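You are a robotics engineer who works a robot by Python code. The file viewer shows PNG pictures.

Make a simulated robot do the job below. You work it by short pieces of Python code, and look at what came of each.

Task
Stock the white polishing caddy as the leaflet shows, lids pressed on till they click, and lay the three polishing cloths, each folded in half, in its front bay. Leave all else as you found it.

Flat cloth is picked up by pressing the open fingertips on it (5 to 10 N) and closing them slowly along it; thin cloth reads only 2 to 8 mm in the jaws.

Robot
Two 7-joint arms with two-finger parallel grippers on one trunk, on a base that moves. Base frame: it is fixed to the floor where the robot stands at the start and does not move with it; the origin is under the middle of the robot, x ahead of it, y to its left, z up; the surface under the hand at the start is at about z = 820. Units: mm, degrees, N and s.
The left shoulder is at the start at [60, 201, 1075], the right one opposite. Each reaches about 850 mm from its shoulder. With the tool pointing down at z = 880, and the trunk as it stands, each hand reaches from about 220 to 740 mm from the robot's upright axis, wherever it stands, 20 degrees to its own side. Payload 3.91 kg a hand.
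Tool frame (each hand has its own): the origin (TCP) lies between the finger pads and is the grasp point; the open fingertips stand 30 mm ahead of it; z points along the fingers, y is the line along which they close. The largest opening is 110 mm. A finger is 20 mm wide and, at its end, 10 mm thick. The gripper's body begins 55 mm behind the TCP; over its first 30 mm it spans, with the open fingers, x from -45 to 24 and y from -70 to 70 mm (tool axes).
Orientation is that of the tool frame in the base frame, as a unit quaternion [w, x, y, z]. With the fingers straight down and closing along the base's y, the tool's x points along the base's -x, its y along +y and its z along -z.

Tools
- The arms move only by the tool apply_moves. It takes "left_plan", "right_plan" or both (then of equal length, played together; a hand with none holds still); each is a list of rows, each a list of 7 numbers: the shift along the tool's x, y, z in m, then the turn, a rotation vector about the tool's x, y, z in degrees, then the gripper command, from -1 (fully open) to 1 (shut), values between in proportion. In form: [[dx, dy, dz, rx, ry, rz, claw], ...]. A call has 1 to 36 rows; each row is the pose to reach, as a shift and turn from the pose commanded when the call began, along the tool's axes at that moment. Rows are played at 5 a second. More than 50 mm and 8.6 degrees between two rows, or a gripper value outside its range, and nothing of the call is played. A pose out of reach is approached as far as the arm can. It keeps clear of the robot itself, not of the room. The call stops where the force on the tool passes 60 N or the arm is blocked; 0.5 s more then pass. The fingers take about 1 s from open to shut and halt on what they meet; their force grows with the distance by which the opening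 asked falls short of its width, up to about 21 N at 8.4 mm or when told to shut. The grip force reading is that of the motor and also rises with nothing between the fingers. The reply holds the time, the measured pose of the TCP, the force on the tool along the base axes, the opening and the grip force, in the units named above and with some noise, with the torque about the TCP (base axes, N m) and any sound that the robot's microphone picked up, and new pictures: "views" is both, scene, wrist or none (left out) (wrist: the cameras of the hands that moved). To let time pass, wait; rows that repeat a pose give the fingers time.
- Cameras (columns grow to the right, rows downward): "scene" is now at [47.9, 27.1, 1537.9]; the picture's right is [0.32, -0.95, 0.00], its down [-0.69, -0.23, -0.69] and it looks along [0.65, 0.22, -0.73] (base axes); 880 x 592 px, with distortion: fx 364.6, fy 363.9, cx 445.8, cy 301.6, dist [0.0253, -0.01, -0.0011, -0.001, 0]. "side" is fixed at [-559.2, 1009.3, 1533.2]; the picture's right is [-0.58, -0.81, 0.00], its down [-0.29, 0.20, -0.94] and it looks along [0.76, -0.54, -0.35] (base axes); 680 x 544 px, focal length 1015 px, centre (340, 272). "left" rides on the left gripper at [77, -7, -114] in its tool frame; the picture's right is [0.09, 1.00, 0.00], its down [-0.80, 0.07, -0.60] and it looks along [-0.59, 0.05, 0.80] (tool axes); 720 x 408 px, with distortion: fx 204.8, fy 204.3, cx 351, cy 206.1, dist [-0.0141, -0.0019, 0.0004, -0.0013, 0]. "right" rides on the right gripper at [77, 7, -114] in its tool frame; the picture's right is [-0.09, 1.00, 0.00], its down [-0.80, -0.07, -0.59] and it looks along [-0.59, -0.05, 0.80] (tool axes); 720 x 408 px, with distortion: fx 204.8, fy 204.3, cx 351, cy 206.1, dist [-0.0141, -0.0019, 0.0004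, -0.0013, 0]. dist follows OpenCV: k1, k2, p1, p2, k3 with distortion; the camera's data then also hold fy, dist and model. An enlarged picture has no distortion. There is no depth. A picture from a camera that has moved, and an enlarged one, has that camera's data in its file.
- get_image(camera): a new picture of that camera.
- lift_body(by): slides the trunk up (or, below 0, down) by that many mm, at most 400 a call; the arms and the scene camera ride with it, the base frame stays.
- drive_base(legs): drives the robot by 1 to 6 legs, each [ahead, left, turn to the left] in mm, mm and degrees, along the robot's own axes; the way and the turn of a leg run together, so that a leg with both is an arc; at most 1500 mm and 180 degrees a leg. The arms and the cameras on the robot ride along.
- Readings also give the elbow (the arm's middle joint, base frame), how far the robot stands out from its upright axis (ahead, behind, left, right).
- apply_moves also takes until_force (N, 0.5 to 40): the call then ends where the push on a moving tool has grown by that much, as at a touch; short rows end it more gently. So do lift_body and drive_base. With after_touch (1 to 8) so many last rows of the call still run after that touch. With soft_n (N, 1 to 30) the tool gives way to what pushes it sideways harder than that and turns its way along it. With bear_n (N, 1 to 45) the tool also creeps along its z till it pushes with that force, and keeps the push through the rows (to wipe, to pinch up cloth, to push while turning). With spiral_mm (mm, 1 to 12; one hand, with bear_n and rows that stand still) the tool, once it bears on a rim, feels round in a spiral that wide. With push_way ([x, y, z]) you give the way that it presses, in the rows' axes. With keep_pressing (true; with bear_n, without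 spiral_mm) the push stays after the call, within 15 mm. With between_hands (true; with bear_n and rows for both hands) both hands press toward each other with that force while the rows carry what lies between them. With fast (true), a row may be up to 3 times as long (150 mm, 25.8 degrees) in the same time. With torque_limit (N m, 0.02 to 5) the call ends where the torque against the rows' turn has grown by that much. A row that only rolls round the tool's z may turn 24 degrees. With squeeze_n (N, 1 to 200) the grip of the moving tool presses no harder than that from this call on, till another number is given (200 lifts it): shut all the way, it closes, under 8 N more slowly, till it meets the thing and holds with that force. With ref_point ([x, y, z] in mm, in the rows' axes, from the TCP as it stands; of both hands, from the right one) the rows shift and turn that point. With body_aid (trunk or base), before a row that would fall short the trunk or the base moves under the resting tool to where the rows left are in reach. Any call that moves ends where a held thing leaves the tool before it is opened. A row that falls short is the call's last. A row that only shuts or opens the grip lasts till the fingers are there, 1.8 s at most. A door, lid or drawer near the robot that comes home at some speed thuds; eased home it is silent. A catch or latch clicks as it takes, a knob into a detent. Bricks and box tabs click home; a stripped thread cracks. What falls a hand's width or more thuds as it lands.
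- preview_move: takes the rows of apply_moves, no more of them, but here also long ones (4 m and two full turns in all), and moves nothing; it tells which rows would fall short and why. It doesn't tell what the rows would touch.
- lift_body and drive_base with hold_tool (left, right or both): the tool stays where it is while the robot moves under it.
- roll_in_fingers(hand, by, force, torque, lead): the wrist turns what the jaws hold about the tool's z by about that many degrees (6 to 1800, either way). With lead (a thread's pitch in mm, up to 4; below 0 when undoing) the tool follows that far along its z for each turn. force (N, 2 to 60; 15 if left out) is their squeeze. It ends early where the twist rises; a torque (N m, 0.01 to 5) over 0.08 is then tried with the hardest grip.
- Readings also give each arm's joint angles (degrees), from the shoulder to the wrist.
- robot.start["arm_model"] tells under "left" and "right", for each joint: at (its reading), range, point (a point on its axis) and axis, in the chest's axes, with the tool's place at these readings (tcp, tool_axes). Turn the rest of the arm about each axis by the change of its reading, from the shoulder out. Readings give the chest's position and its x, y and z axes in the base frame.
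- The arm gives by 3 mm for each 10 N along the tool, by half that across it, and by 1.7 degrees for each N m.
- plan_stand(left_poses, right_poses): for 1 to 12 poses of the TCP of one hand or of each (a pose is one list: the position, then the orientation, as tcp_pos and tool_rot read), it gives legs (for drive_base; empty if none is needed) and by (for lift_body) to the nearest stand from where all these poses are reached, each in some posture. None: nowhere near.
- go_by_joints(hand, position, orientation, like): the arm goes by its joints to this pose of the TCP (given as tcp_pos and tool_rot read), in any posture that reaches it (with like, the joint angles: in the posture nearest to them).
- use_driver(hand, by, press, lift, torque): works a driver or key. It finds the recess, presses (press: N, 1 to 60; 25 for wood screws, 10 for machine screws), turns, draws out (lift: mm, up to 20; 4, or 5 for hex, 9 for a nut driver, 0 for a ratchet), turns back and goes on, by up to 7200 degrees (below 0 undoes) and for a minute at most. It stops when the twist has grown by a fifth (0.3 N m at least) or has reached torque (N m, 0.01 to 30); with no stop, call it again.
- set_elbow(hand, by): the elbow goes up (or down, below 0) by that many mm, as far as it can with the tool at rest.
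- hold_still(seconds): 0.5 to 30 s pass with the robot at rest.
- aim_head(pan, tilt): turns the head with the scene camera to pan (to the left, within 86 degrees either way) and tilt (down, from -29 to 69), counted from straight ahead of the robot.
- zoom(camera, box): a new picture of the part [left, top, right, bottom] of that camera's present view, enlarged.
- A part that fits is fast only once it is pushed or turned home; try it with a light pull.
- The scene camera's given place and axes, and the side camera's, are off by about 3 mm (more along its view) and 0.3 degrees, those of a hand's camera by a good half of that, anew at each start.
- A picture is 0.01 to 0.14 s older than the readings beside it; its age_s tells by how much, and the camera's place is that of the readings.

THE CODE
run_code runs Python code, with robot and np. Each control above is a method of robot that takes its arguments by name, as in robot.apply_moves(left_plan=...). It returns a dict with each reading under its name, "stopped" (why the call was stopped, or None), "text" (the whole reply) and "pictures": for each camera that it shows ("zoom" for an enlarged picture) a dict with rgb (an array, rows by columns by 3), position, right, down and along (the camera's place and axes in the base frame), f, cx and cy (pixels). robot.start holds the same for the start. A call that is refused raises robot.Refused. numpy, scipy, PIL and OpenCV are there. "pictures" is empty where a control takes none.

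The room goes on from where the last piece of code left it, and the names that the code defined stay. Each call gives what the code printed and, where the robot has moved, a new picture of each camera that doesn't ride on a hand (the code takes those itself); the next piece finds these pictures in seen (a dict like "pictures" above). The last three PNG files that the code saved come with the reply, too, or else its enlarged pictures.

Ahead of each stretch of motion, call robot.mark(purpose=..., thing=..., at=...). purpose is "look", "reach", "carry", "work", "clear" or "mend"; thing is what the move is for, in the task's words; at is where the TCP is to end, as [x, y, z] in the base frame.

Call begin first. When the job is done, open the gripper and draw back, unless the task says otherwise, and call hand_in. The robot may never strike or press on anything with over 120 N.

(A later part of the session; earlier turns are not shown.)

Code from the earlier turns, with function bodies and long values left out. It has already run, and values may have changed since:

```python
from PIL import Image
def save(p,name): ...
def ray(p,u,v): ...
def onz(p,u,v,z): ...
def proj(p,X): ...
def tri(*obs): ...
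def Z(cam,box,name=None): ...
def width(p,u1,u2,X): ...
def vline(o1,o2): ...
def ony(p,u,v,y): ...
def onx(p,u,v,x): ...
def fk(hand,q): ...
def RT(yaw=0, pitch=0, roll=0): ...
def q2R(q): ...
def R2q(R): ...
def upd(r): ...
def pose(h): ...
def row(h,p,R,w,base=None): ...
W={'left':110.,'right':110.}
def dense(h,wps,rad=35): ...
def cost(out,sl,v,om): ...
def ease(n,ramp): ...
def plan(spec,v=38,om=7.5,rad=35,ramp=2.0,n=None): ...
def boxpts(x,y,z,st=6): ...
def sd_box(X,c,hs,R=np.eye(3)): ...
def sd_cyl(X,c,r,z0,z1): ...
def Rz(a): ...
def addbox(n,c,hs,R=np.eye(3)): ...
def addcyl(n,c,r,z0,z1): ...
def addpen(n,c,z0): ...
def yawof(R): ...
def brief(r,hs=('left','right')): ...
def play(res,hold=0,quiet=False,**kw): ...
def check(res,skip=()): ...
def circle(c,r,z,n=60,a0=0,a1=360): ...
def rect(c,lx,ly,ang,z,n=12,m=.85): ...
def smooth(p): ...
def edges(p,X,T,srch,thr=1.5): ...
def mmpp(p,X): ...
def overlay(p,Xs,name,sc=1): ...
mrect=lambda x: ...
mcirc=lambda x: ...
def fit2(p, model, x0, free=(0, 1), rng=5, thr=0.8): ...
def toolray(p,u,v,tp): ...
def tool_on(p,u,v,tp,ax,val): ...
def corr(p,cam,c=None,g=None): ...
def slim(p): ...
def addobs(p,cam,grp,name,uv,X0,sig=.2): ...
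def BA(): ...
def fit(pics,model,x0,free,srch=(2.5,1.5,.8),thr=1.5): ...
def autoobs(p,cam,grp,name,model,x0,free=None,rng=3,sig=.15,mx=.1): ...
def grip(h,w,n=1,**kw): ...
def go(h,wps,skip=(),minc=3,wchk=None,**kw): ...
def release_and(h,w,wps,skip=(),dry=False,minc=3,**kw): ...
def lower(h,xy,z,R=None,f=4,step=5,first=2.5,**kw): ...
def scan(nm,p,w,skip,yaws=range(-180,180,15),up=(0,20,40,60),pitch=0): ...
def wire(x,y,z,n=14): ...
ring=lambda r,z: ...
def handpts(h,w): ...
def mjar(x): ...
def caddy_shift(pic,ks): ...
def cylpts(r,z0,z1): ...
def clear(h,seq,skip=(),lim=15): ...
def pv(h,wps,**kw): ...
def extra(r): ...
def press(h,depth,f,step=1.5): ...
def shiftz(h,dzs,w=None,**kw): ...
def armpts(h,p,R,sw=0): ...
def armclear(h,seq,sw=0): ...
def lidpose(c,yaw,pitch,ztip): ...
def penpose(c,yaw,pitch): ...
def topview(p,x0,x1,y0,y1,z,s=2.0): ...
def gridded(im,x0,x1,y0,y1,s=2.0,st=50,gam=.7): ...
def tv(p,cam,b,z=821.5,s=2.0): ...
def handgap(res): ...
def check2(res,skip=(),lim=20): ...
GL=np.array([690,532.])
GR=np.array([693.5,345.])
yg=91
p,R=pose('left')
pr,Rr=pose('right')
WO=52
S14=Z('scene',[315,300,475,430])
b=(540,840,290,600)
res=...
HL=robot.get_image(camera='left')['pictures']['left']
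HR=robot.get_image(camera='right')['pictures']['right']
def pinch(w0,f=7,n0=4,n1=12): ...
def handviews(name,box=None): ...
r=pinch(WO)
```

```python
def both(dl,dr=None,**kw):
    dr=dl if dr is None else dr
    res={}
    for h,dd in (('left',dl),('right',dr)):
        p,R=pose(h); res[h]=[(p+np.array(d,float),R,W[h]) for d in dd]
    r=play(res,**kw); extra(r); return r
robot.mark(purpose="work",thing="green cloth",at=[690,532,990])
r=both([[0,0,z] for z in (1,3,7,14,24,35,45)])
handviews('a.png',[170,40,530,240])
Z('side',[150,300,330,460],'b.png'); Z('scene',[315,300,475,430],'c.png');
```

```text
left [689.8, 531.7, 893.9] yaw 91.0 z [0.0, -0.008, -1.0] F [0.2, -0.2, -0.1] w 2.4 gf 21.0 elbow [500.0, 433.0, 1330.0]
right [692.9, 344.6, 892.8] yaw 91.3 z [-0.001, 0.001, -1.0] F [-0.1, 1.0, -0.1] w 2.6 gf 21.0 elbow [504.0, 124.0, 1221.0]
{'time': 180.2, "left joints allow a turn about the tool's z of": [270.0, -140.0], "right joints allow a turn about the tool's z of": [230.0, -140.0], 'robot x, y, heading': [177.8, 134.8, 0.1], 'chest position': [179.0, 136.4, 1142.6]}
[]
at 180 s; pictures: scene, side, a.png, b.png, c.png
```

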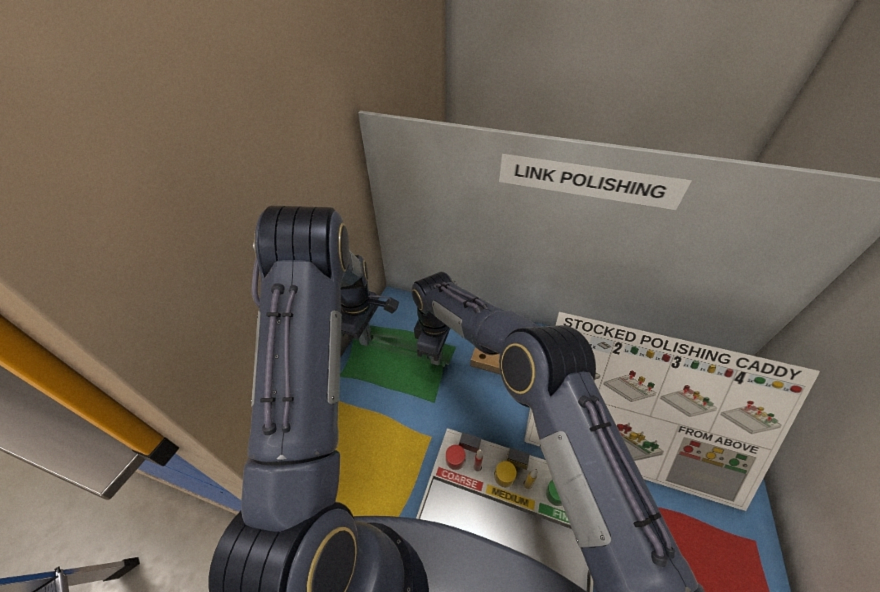

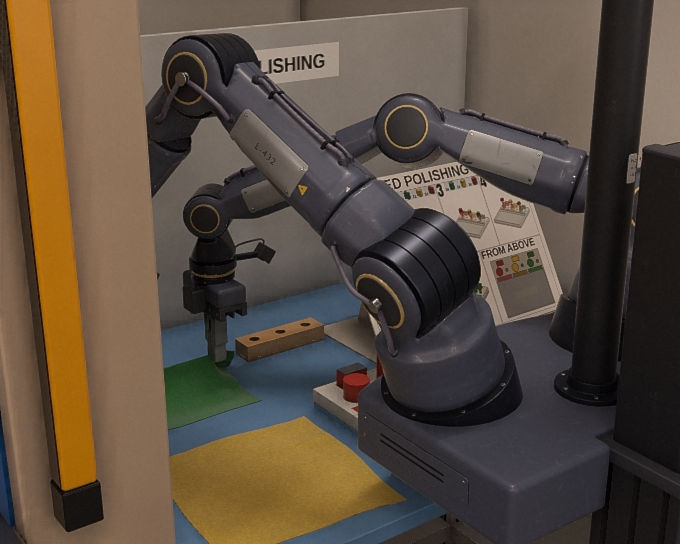

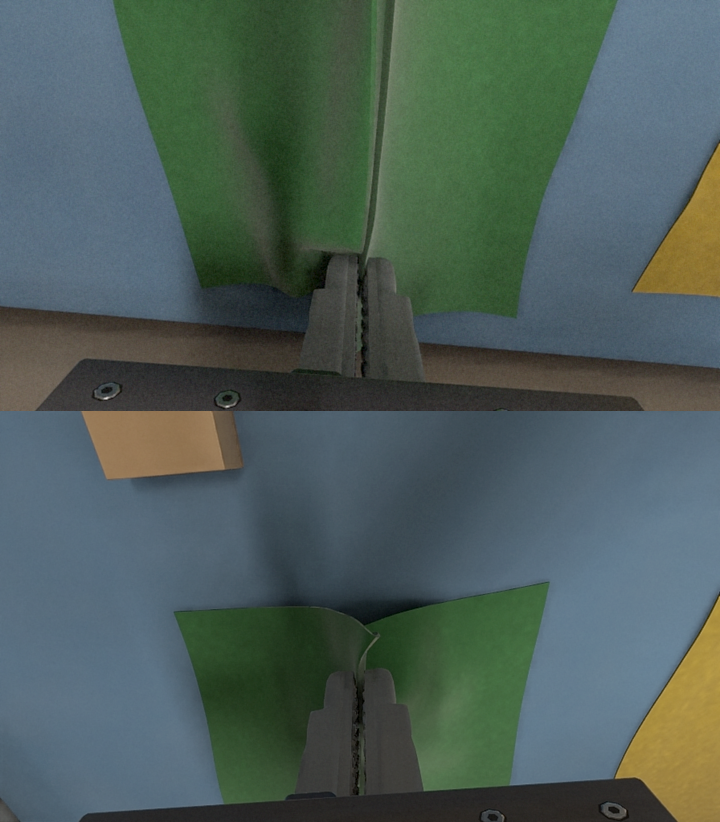

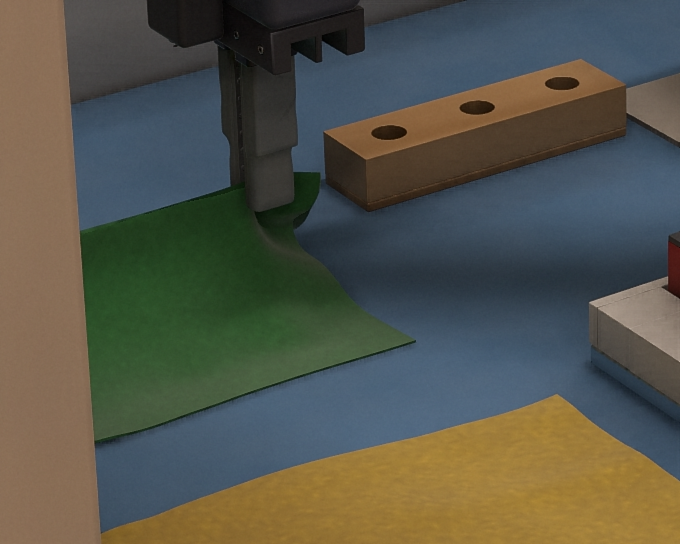

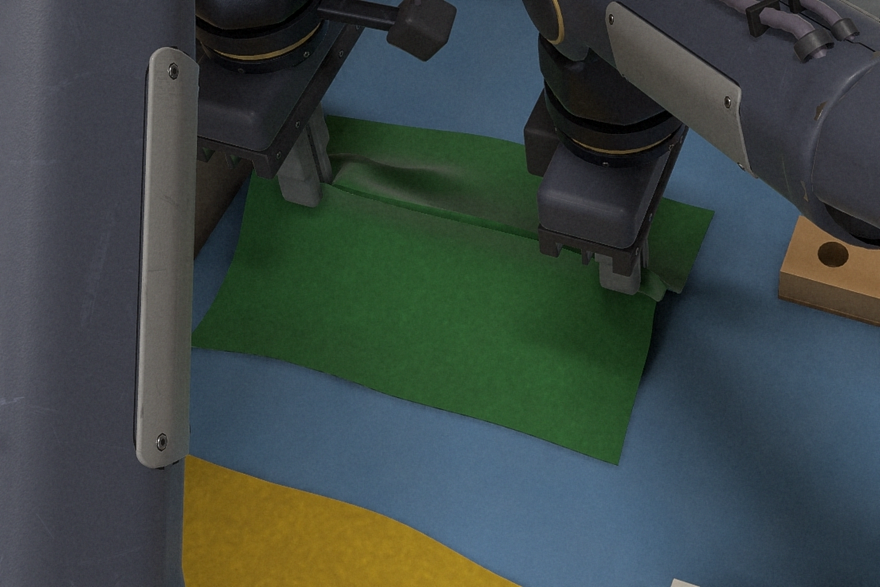

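```python
pl,Rl_=pose('left'); pr,Rr=pose('right')
res=plan({'left':[([pl[0],pl[1]-8,1010],Rl_,0)],'right':[([pr[0],pr[1]-8,1010],Rr,0)]},v=18)
r=play(res); extra(r)
handviews('a.png',[170,40,530,240])
Z('side',[150,230,350,420],'b.png'); Z('scene',[300,270,480,420],'c.png');
```

```text
left [689.8, 523.5, 1009.6] yaw 91.0 z [0.0, -0.008, -1.0] F [0.2, 0.3, -0.4] w 2.4 gf 20.9 elbow [451.0, 417.0, 1391.0]
right [693.7, 337.4, 1009.6] yaw 91.3 z [-0.001, 0.001, -1.0] F [0.2, 0.2, -0.1] w 2.6 gf 21.0 elbow [490.0, 106.0, 1284.0]
{'time': 182.4, "left joints allow a turn about the tool's z of": [270.0, -130.0], "right joints allow a turn about the tool's z of": [230.0, -140.0], 'robot x, y, heading': [177.8, 134.8, 0.0], 'chest position': [179.0, 136.5, 1142.6]}
[]
at 184 s; pictures: scene, side, a.png, b.png, c.png
```

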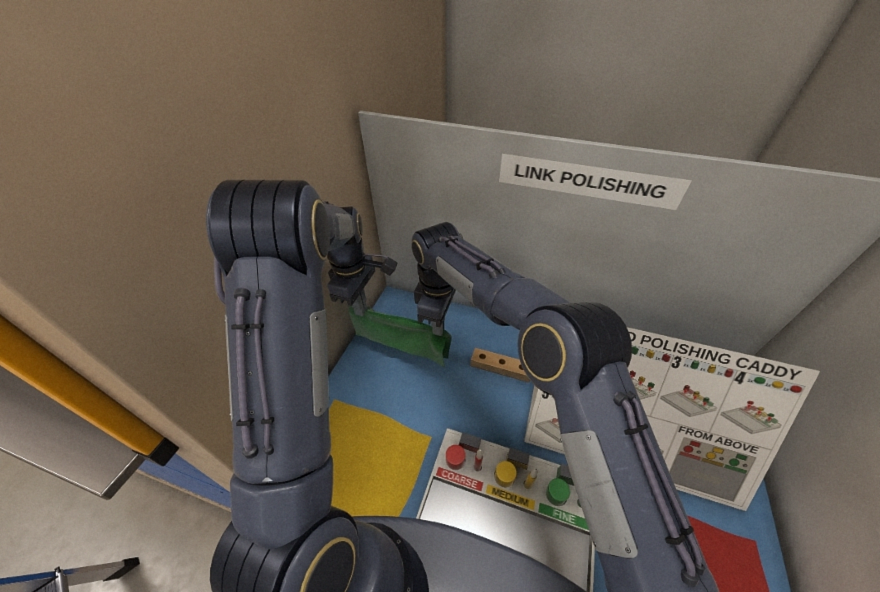

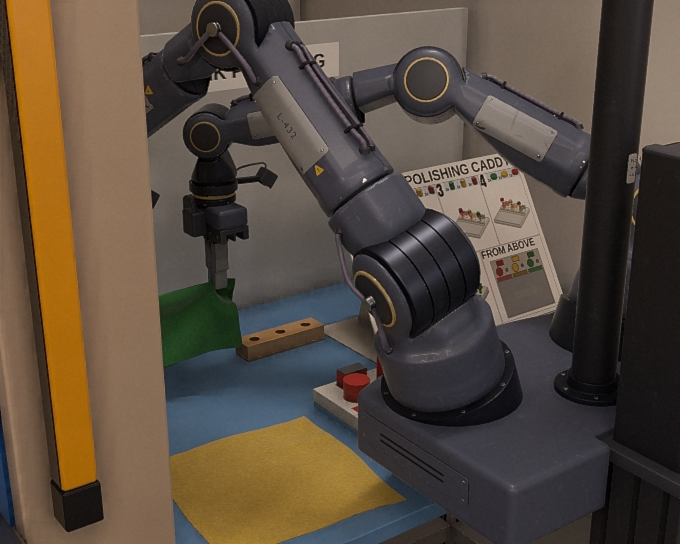

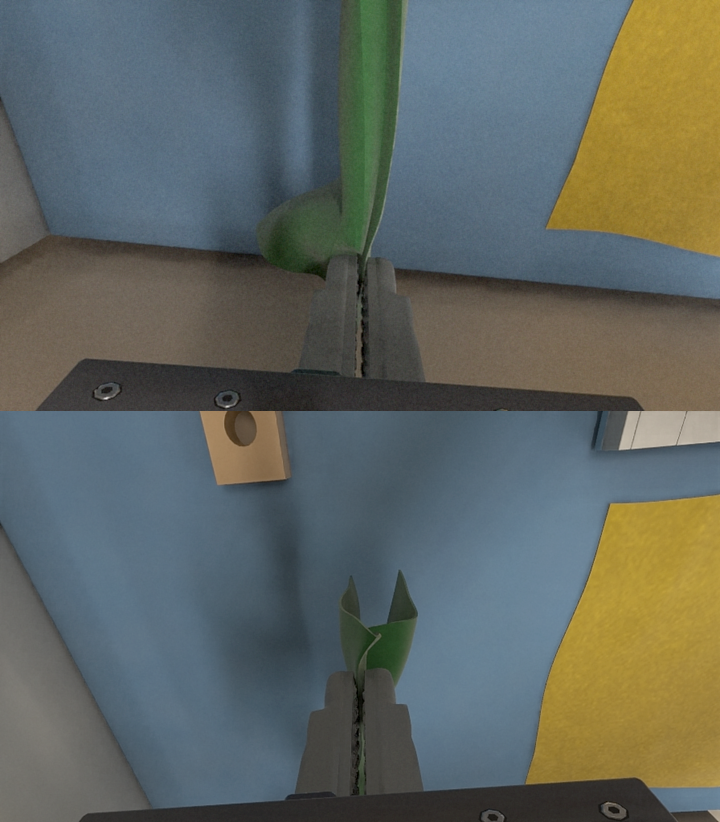

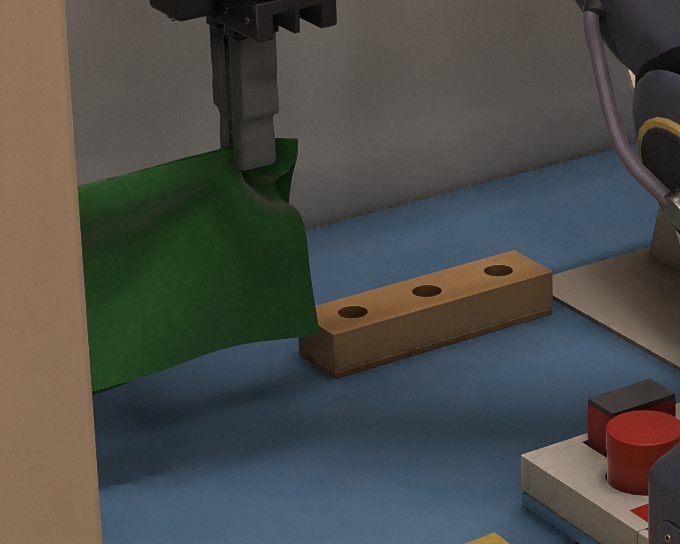

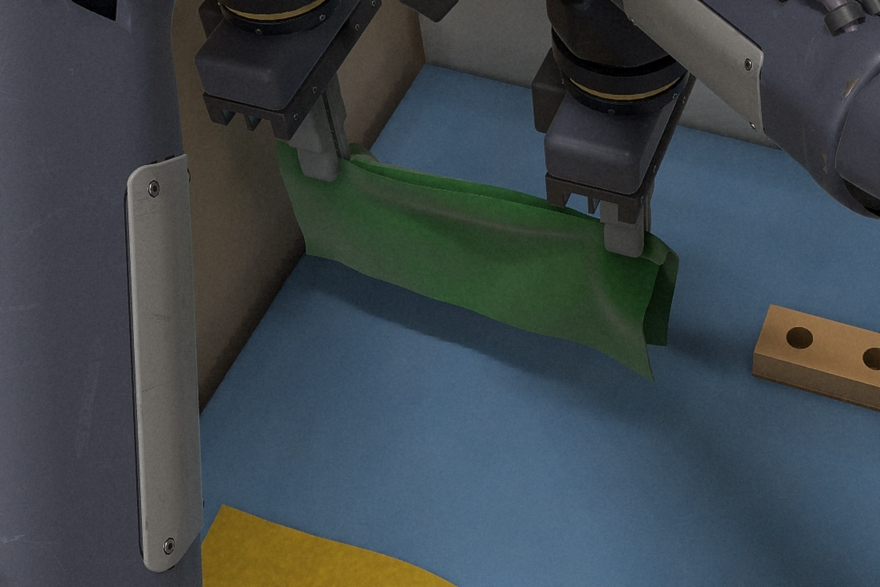

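```python
a,b_=handviews('a.png',[170,40,530,240]); sd=Z('side',[150,230,350,420]); sc=Z('scene',[300,270,480,420])
a=corr(a,'left'); b_=corr(b_,'right'); sd=corr(sd,'side'); sc=corr(sc,'scene')
print('near R',tri((sc,654,380),(sd,319,333),(b_,401,159)),'far R',tri((sc,668,346),(b_,351,164)),'apex R',tri((sd,298,139),(b_,379,223)))
print('near L',onx(sc,305,254,680))
robot.mark(purpose="carry",thing="green cloth",at=[330,205,866])
r=upd(robot.drive_base(legs=[[-222,-21,0]])); brief(r); extra(r)
```

```text
near R (array([669.96, 313.46, 883.98]), [0.3, 0.7, 1.0]) far R (array([698.55, 314.94, 879.76]), [1.1, 1.1]) apex R (array([686.62, 311.28, 988.33]), [0.1, 0.1])
near L [680.   548.61 895.63]
left [474.4, 500.8, 1007.9] yaw 90.9 z [-0.003, -0.009, -1.0] F [0.2, -0.1, -0.6] w 2.4 gf 20.7 elbow [235.0, 395.0, 1390.0]
right [477.8, 314.6, 1008.3] yaw 91.1 z [-0.006, -0.0, -1.0] F [0.3, 0.7, 0.0] w 2.6 gf 20.9 elbow [273.0, 84.0, 1283.0]
{'time': 185.4, 'robot x, y, heading': [-42.5, 112.3, -0.1], 'chest position': [-38.1, 115.0, 1142.6]}
[]
at 186 s; pictures: scene, side, a.png
```

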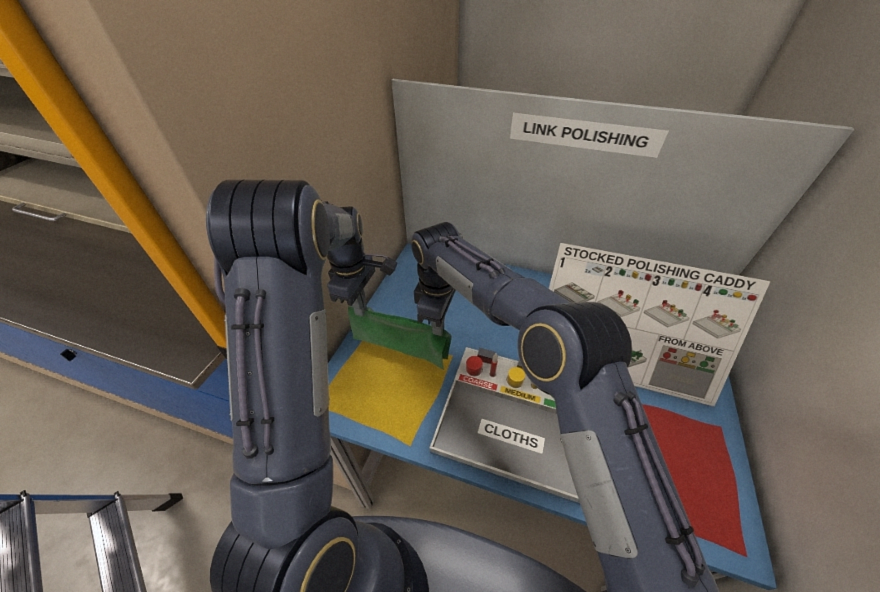

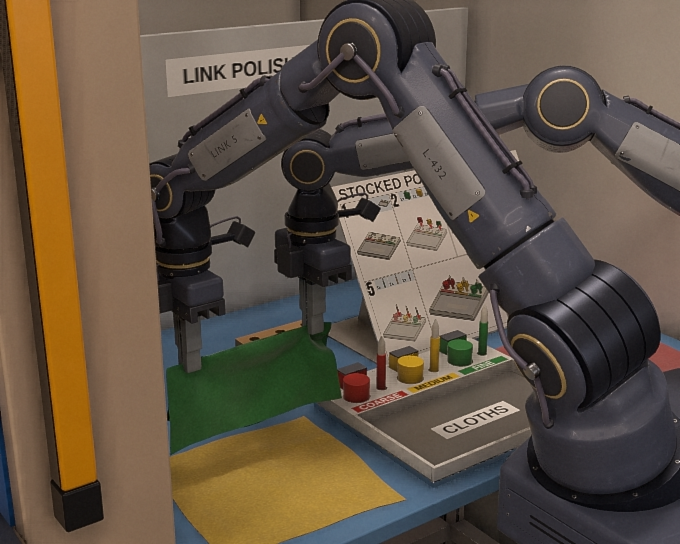

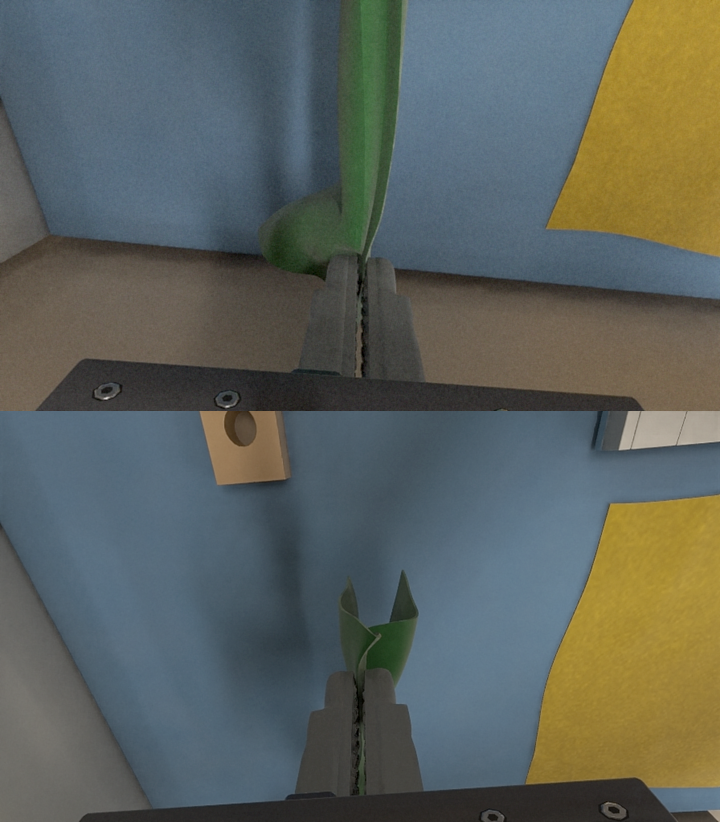

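```python
sd=Z('side',[155,300,365,465],'a.png'); sc=Z('scene',[330,285,470,385],'b.png')
S15=Z('scene',[420,335,600,510],'c.png')
q=corr(S15,'scene')
```

```text
at 187 s; pictures: a.png, b.png, c.png
```

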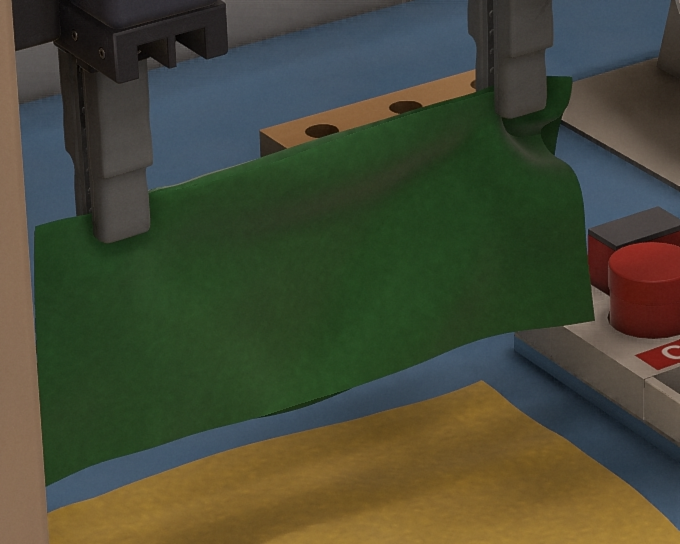

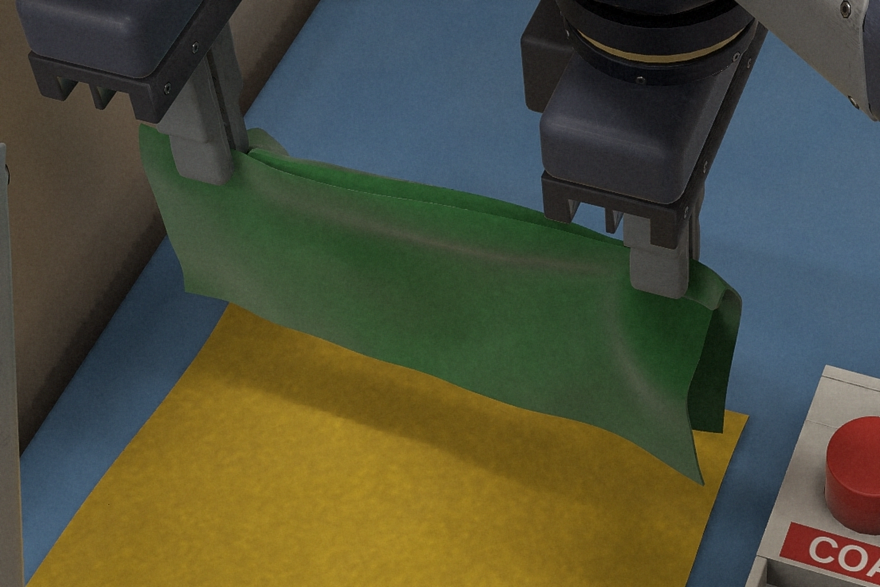

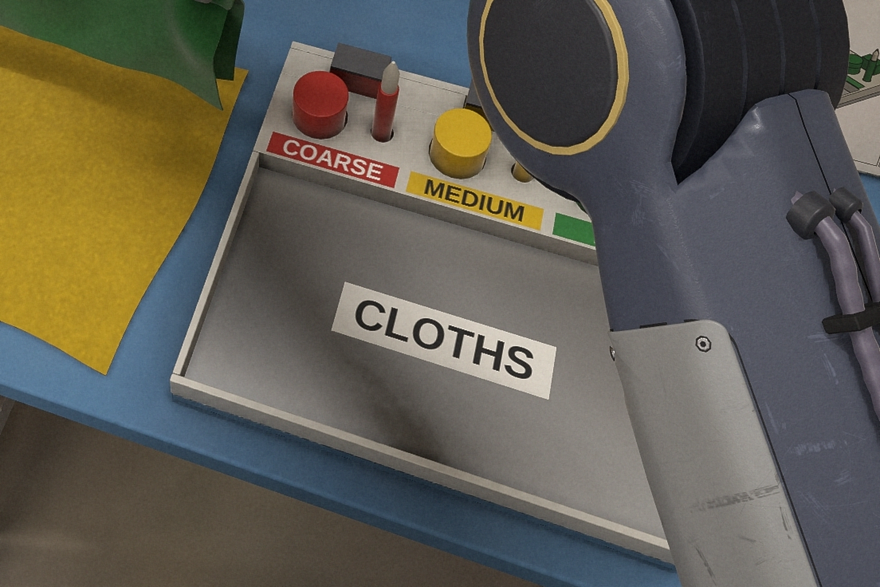

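```python
def pair(wps,span,yaw,w=0):
    # wps: (x,y,z of the middle between the TCPs[,turn of the pair])
    out={'left':[],'right':[]}
    for a in wps:
        t=a[3] if len(a)>3 else 0; d=Rz(t)@np.array([0,span/2,0]); ww=a[4] if len(a)>4 else w
        out['left'].append((np.array(a[:3])+d,RT(yaw+t),ww)); out['right'].append((np.array(a[:3])-d,RT(yaw+t),ww))
    return out
pl,_=pose('left'); pr,_=pose('right'); span=np.linalg.norm(pl-pr); print(span)
res=plan(pair([(390,370,1010,.7),(275,150,1008,.3),(262,113,982,.25)],span,90),v=30,rad=[50,25],ramp=3)
print([round(float(np.linalg.norm(a[0]-b[0])),1) for a,b in zip(res['left'],res['right'])])
assert check2(res)
r=play(res); extra(r); print(r['left_joint angles'],r['right_joint angles'])
sd=Z('side',[380,300,640,510],'a.png'); handviews('b.png',[170,40,530,240]);
```

```text
186.23146887677171
[186.2, 186.2, 186.1, 186.0, 185.8, 185.8, 185.8, 185.9, 185.9, 186.0, 186.0, 186.1, 186.1, 186.2, 186.2, 186.2]
left 16 {} arm (58.5, 'wallL', 0) (58.5, 'wallL', 0)
right 16 {} arm (226.7, 'wallR', 0) (161.3, 'wallR', 15)
gap (35.5, 5, 'hand')
every row is in reach
left [259.6, 205.7, 982.2] yaw 90.4 z [0.0, -0.0, -1.0] F [0.4, 0.0, -0.3] w 2.2 gf 20.8 elbow [122.0, 270.0, 1461.0]
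right [260.8, 19.5, 981.5] yaw 90.2 z [0.001, 0.004, -1.0] F [-0.2, 0.7, -0.1] w 2.6 gf 21.5 elbow [159.0, -120.0, 1448.0]
{'time': 191.5, "left joints allow a turn about the tool's z of": [350.0, -120.0], "right joints allow a turn about the tool's z of": [290.0, -170.0], 'robot x, y, heading': [-42.4, 112.3, -0.1], 'chest position': [-40.4, 113.1, 1142.6]}
[]
[-55.4, 32.8, -34.1, 131.7, -1.2, 28.7, 116.0] [-28.1, 28.3, -2.8, 131.6, -31.7, 32.9, -36.0]
at 192 s; pictures: scene, side, a.png, b.png
```

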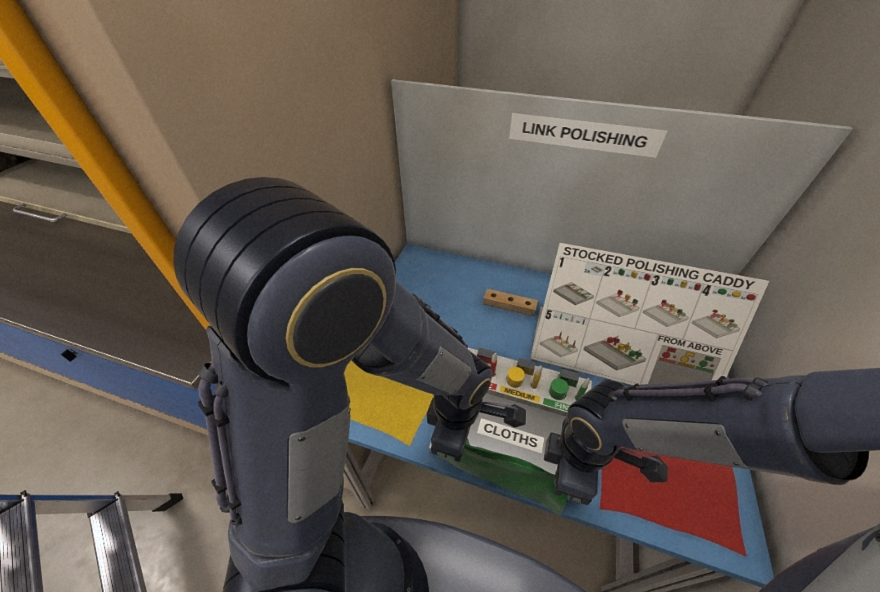

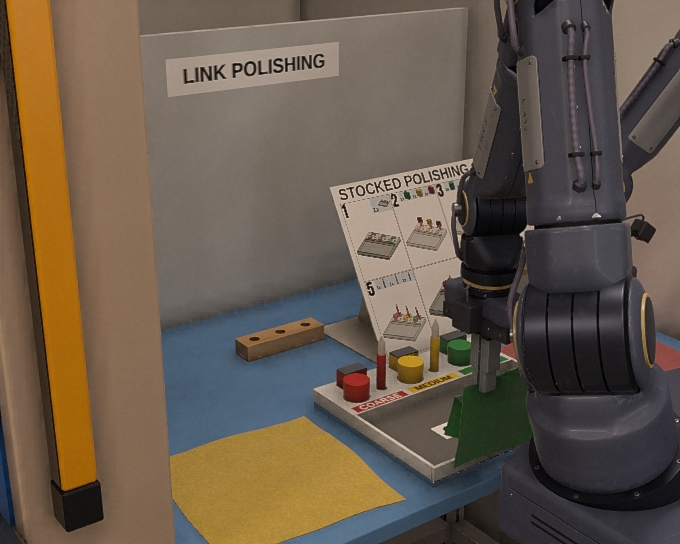

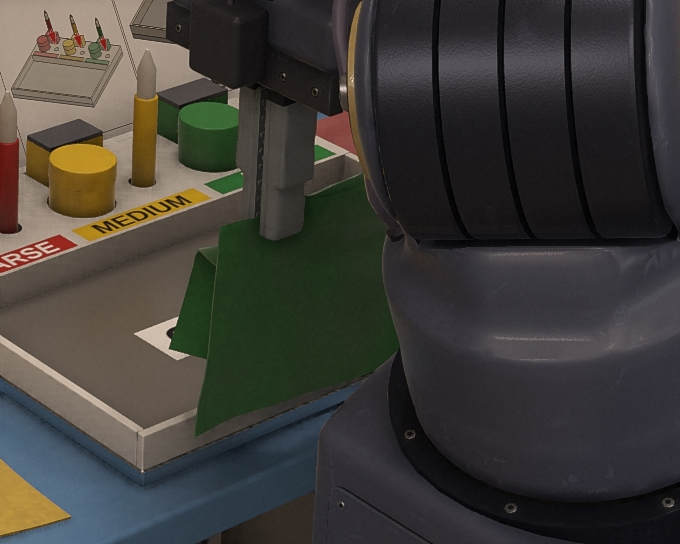

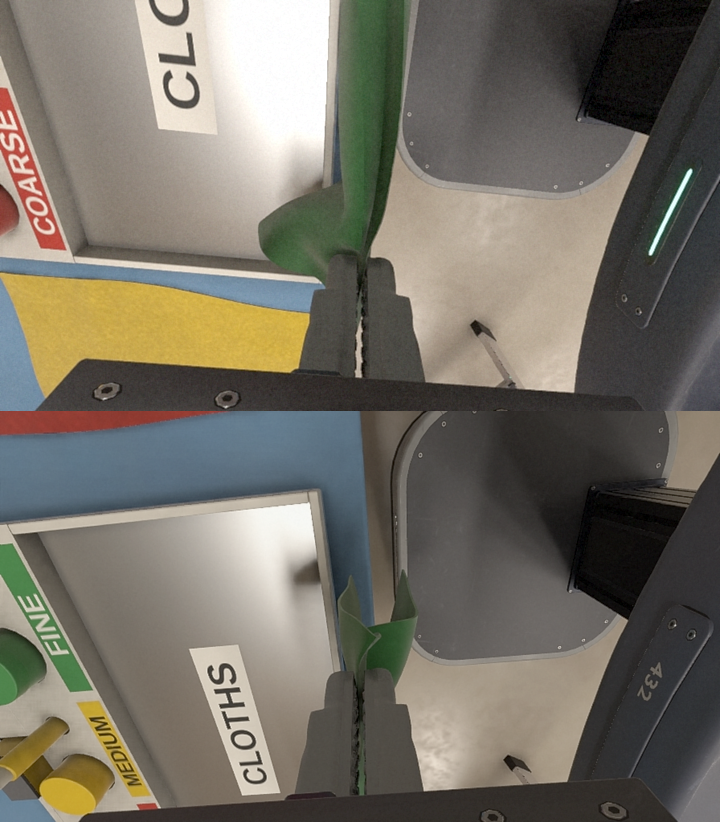

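```python
print(ony(corr(sd,'side'),170,349,232),ony(corr(sd,'side'),197,435,240))
res=plan(pair([(268,113,970,.25),(315,113,952,.25),(368,113,912,.25)],span,90),v=14,rad=[8,25],ramp=2)
assert check2(res)
r=play(res); extra(r)
sd=Z('side',[340,300,600,510],'a.png'); handviews('b.png',[170,40,620,280]); Z('scene',[410,350,620,520],'c.png');
```

```text
[298.47 232.   876.37] [267.67 240.   845.45]
left 12 {} arm (298.5, 'wallL', 11) (186.1, 'wallL', 9)
right 12 {} arm (224.8, 'wallR', 11) (161.3, 'wallR', 0)
gap (36.0, 11, 'hand')
every row is in reach
left [367.7, 206.4, 911.9] yaw 90.0 z [0.0, 0.003, -1.0] F [0.0, 0.2, -0.3] w 2.2 gf 21.4 elbow [230.0, 243.0, 1397.0]
right [368.3, 20.7, 911.7] yaw 90.3 z [0.003, -0.003, -1.0] F [-0.3, 0.3, -0.1] w 2.6 gf 21.1 elbow [253.0, -93.0, 1385.0]
{'time': 194.6, "left joints allow a turn about the tool's z of": [330.0, -120.0], "right joints allow a turn about the tool's z of": [290.0, -150.0], 'robot x, y, heading': [-42.4, 112.3, -0.1], 'chest position': [-39.5, 113.1, 1142.6]}
[]
at 195 s; pictures: scene, side, a.png, b.png, c.png
```

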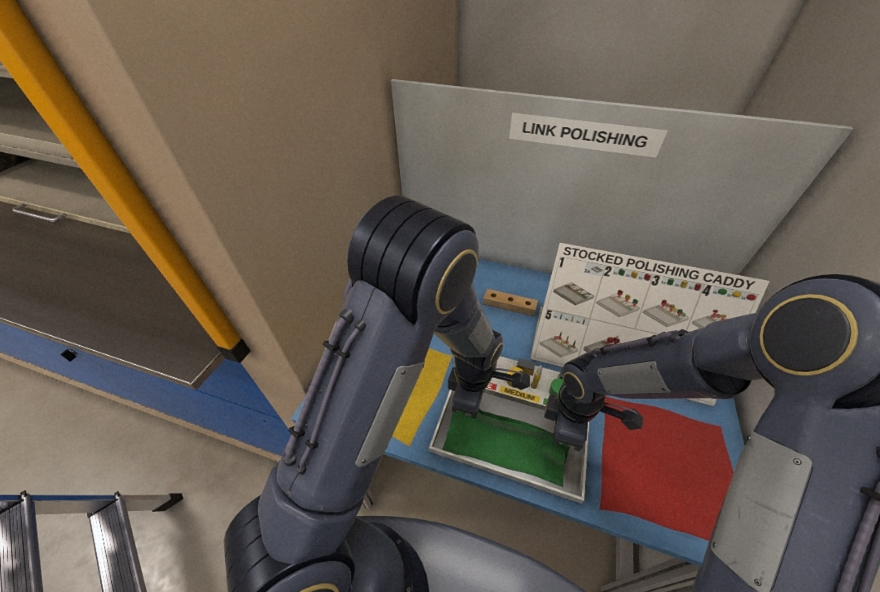

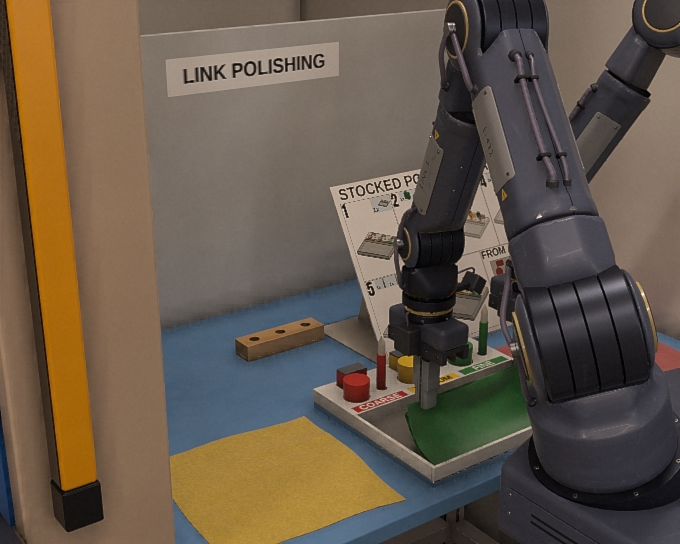

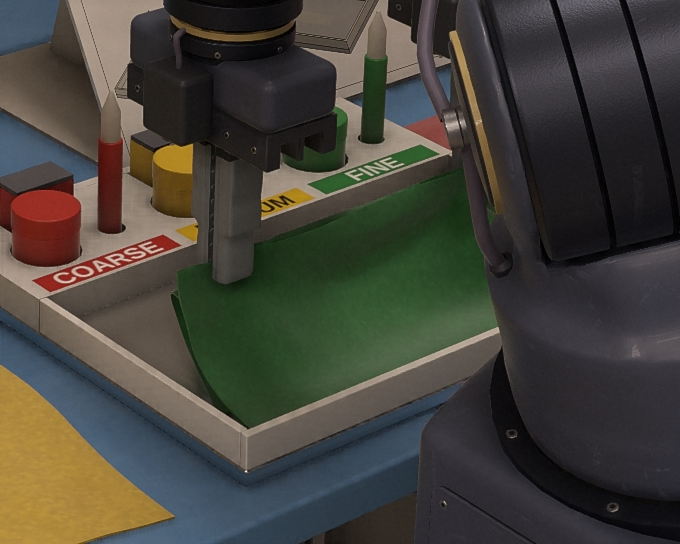

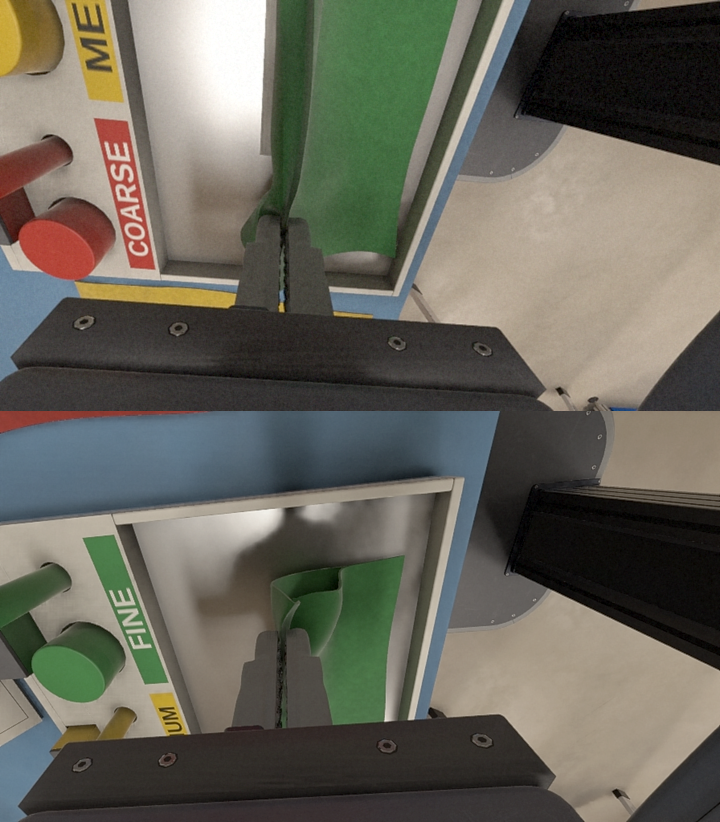

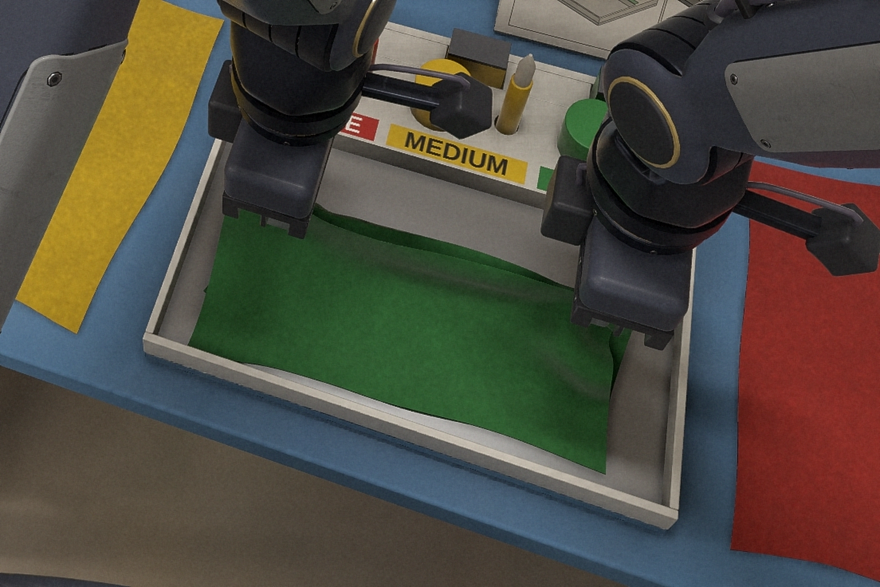

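```python
res=plan(pair([(396,113,888,.25),(412,113,869,.25)],span,90),v=12,rad=12,ramp=2)
assert check2(res,lim=25)
r=play(res); extra(r)
sd=Z('side',[340,300,600,510],'a.png'); handviews('b.png',[170,40,620,280]); Z('scene',[410,350,620,520],'c.png');
```

```text
left 8 {('body', 'penR'): (14.7, 7), ('fing', 'table'): (19.5, 7)} arm (246.1, 'leaflet', 7) (186.4, 'wallL', 0)
right 8 {('fing', 'table'): (19.5, 7), ('body', 'penG'): (17.9, 7)} arm (224.8, 'wallR', 7) (184.7, 'wallR', 0)
gap (34.9, 0, 'hand')
every row is in reach
left [412.2, 206.3, 869.7] yaw 90.4 z [0.0, -0.006, -1.0] F [0.4, 0.1, 0.0] w 2.2 gf 21.1 elbow [272.0, 240.0, 1354.0]
right [412.4, 19.5, 870.1] yaw 90.2 z [0.003, -0.003, -1.0] F [-0.3, 0.5, 1.6] w 2.7 gf 21.6 elbow [290.0, -88.0, 1343.0]
{'time': 196.7, "left joints allow a turn about the tool's z of": [330.0, -120.0], "right joints allow a turn about the tool's z of": [290.0, -150.0], 'robot x, y, heading': [-42.4, 112.3, -0.1], 'chest position': [-39.3, 113.1, 1142.7]}
[]
at 197 s; pictures: scene, side, a.png, b.png, c.png
```

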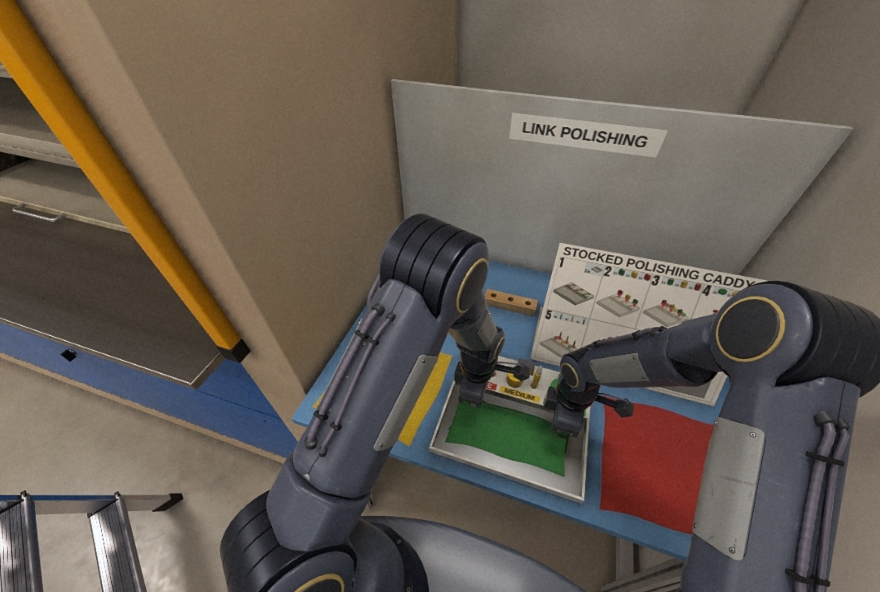

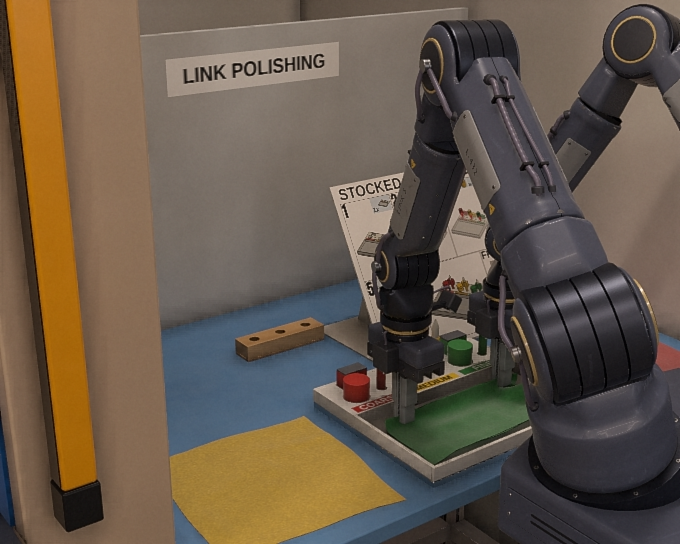

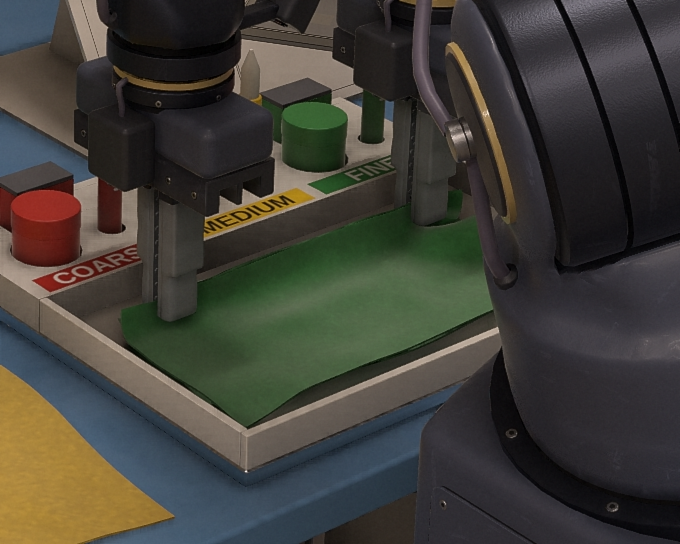

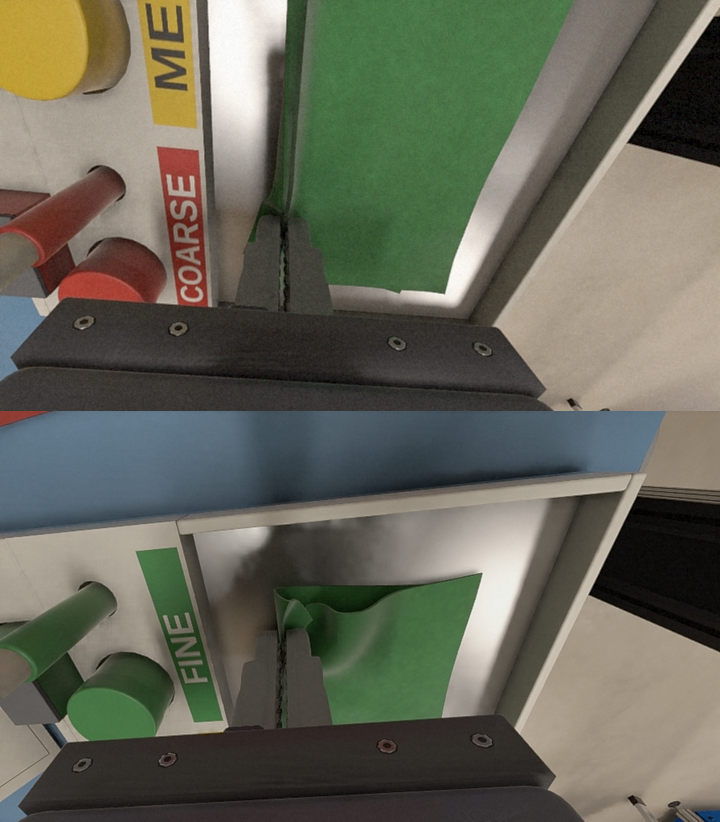

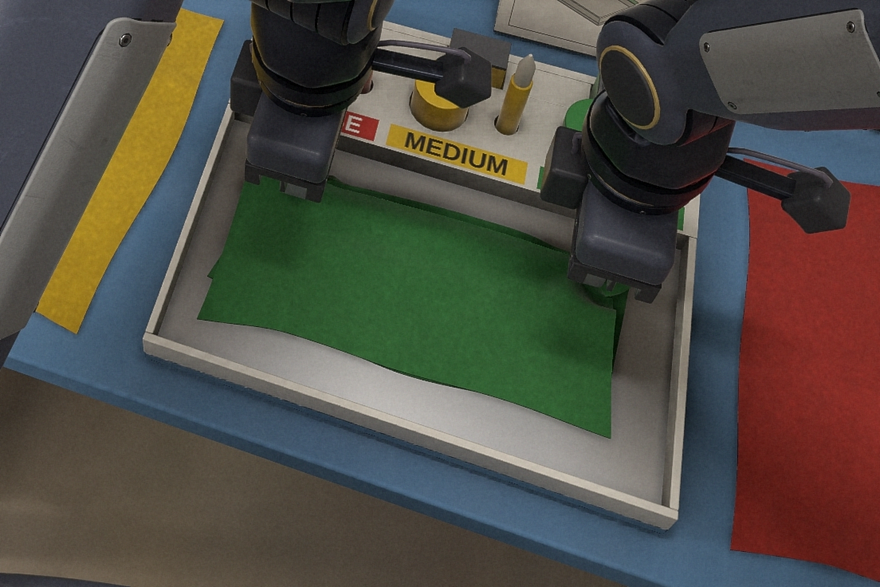

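```python
def unpinch(steps):
    res={}
    for h in('left','right'):
        p,R=pose(h); res[h]=[(p+[dx,0,dz],R,w) for dx,dz,w in steps]
    for h,seq in res.items(): print(h,clear(h,seq,('table',),12))
    r=play(res); extra(r); return r
robot.mark(purpose="clear",thing="green cloth",at=[400,206,960])
r=unpinch([(0,0,10),(1,1,18),(2,3,24),(4,7,28),(6,14,30),(6,26,32),(2,45,36),(-6,68,42),(-12,88,48),(-14,95,52)])
sd=Z('side',[340,300,600,510],'a.png'); handviews('b.png',[170,40,620,280]); Z('scene',[410,350,620,520],'c.png');
```

```text
left {('fing', 'cadback'): (8.0, 4)}
right {('fing', 'cadback'): (8.0, 4)}
left [397.4, 205.9, 964.3] yaw 90.5 z [0.001, -0.001, -1.0] F [0.5, 0.4, -0.2] w 51.8 gf 0.0 elbow [209.0, 259.0, 1416.0]
right [398.6, 19.5, 964.1] yaw 90.3 z [-0.001, 0.001, -1.0] F [-0.2, 0.1, -0.2] w 52.5 gf 0.1 elbow [236.0, -118.0, 1399.0]
{'time': 204.0, "left joints allow a turn about the tool's z of": [330.0, -120.0], "right joints allow a turn about the tool's z of": [300.0, -140.0], 'robot x, y, heading': [-42.4, 112.3, -0.1], 'chest position': [-39.5, 113.1, 1142.4]}
[]
at 204 s; pictures: scene, side, a.png, b.png, c.png
```

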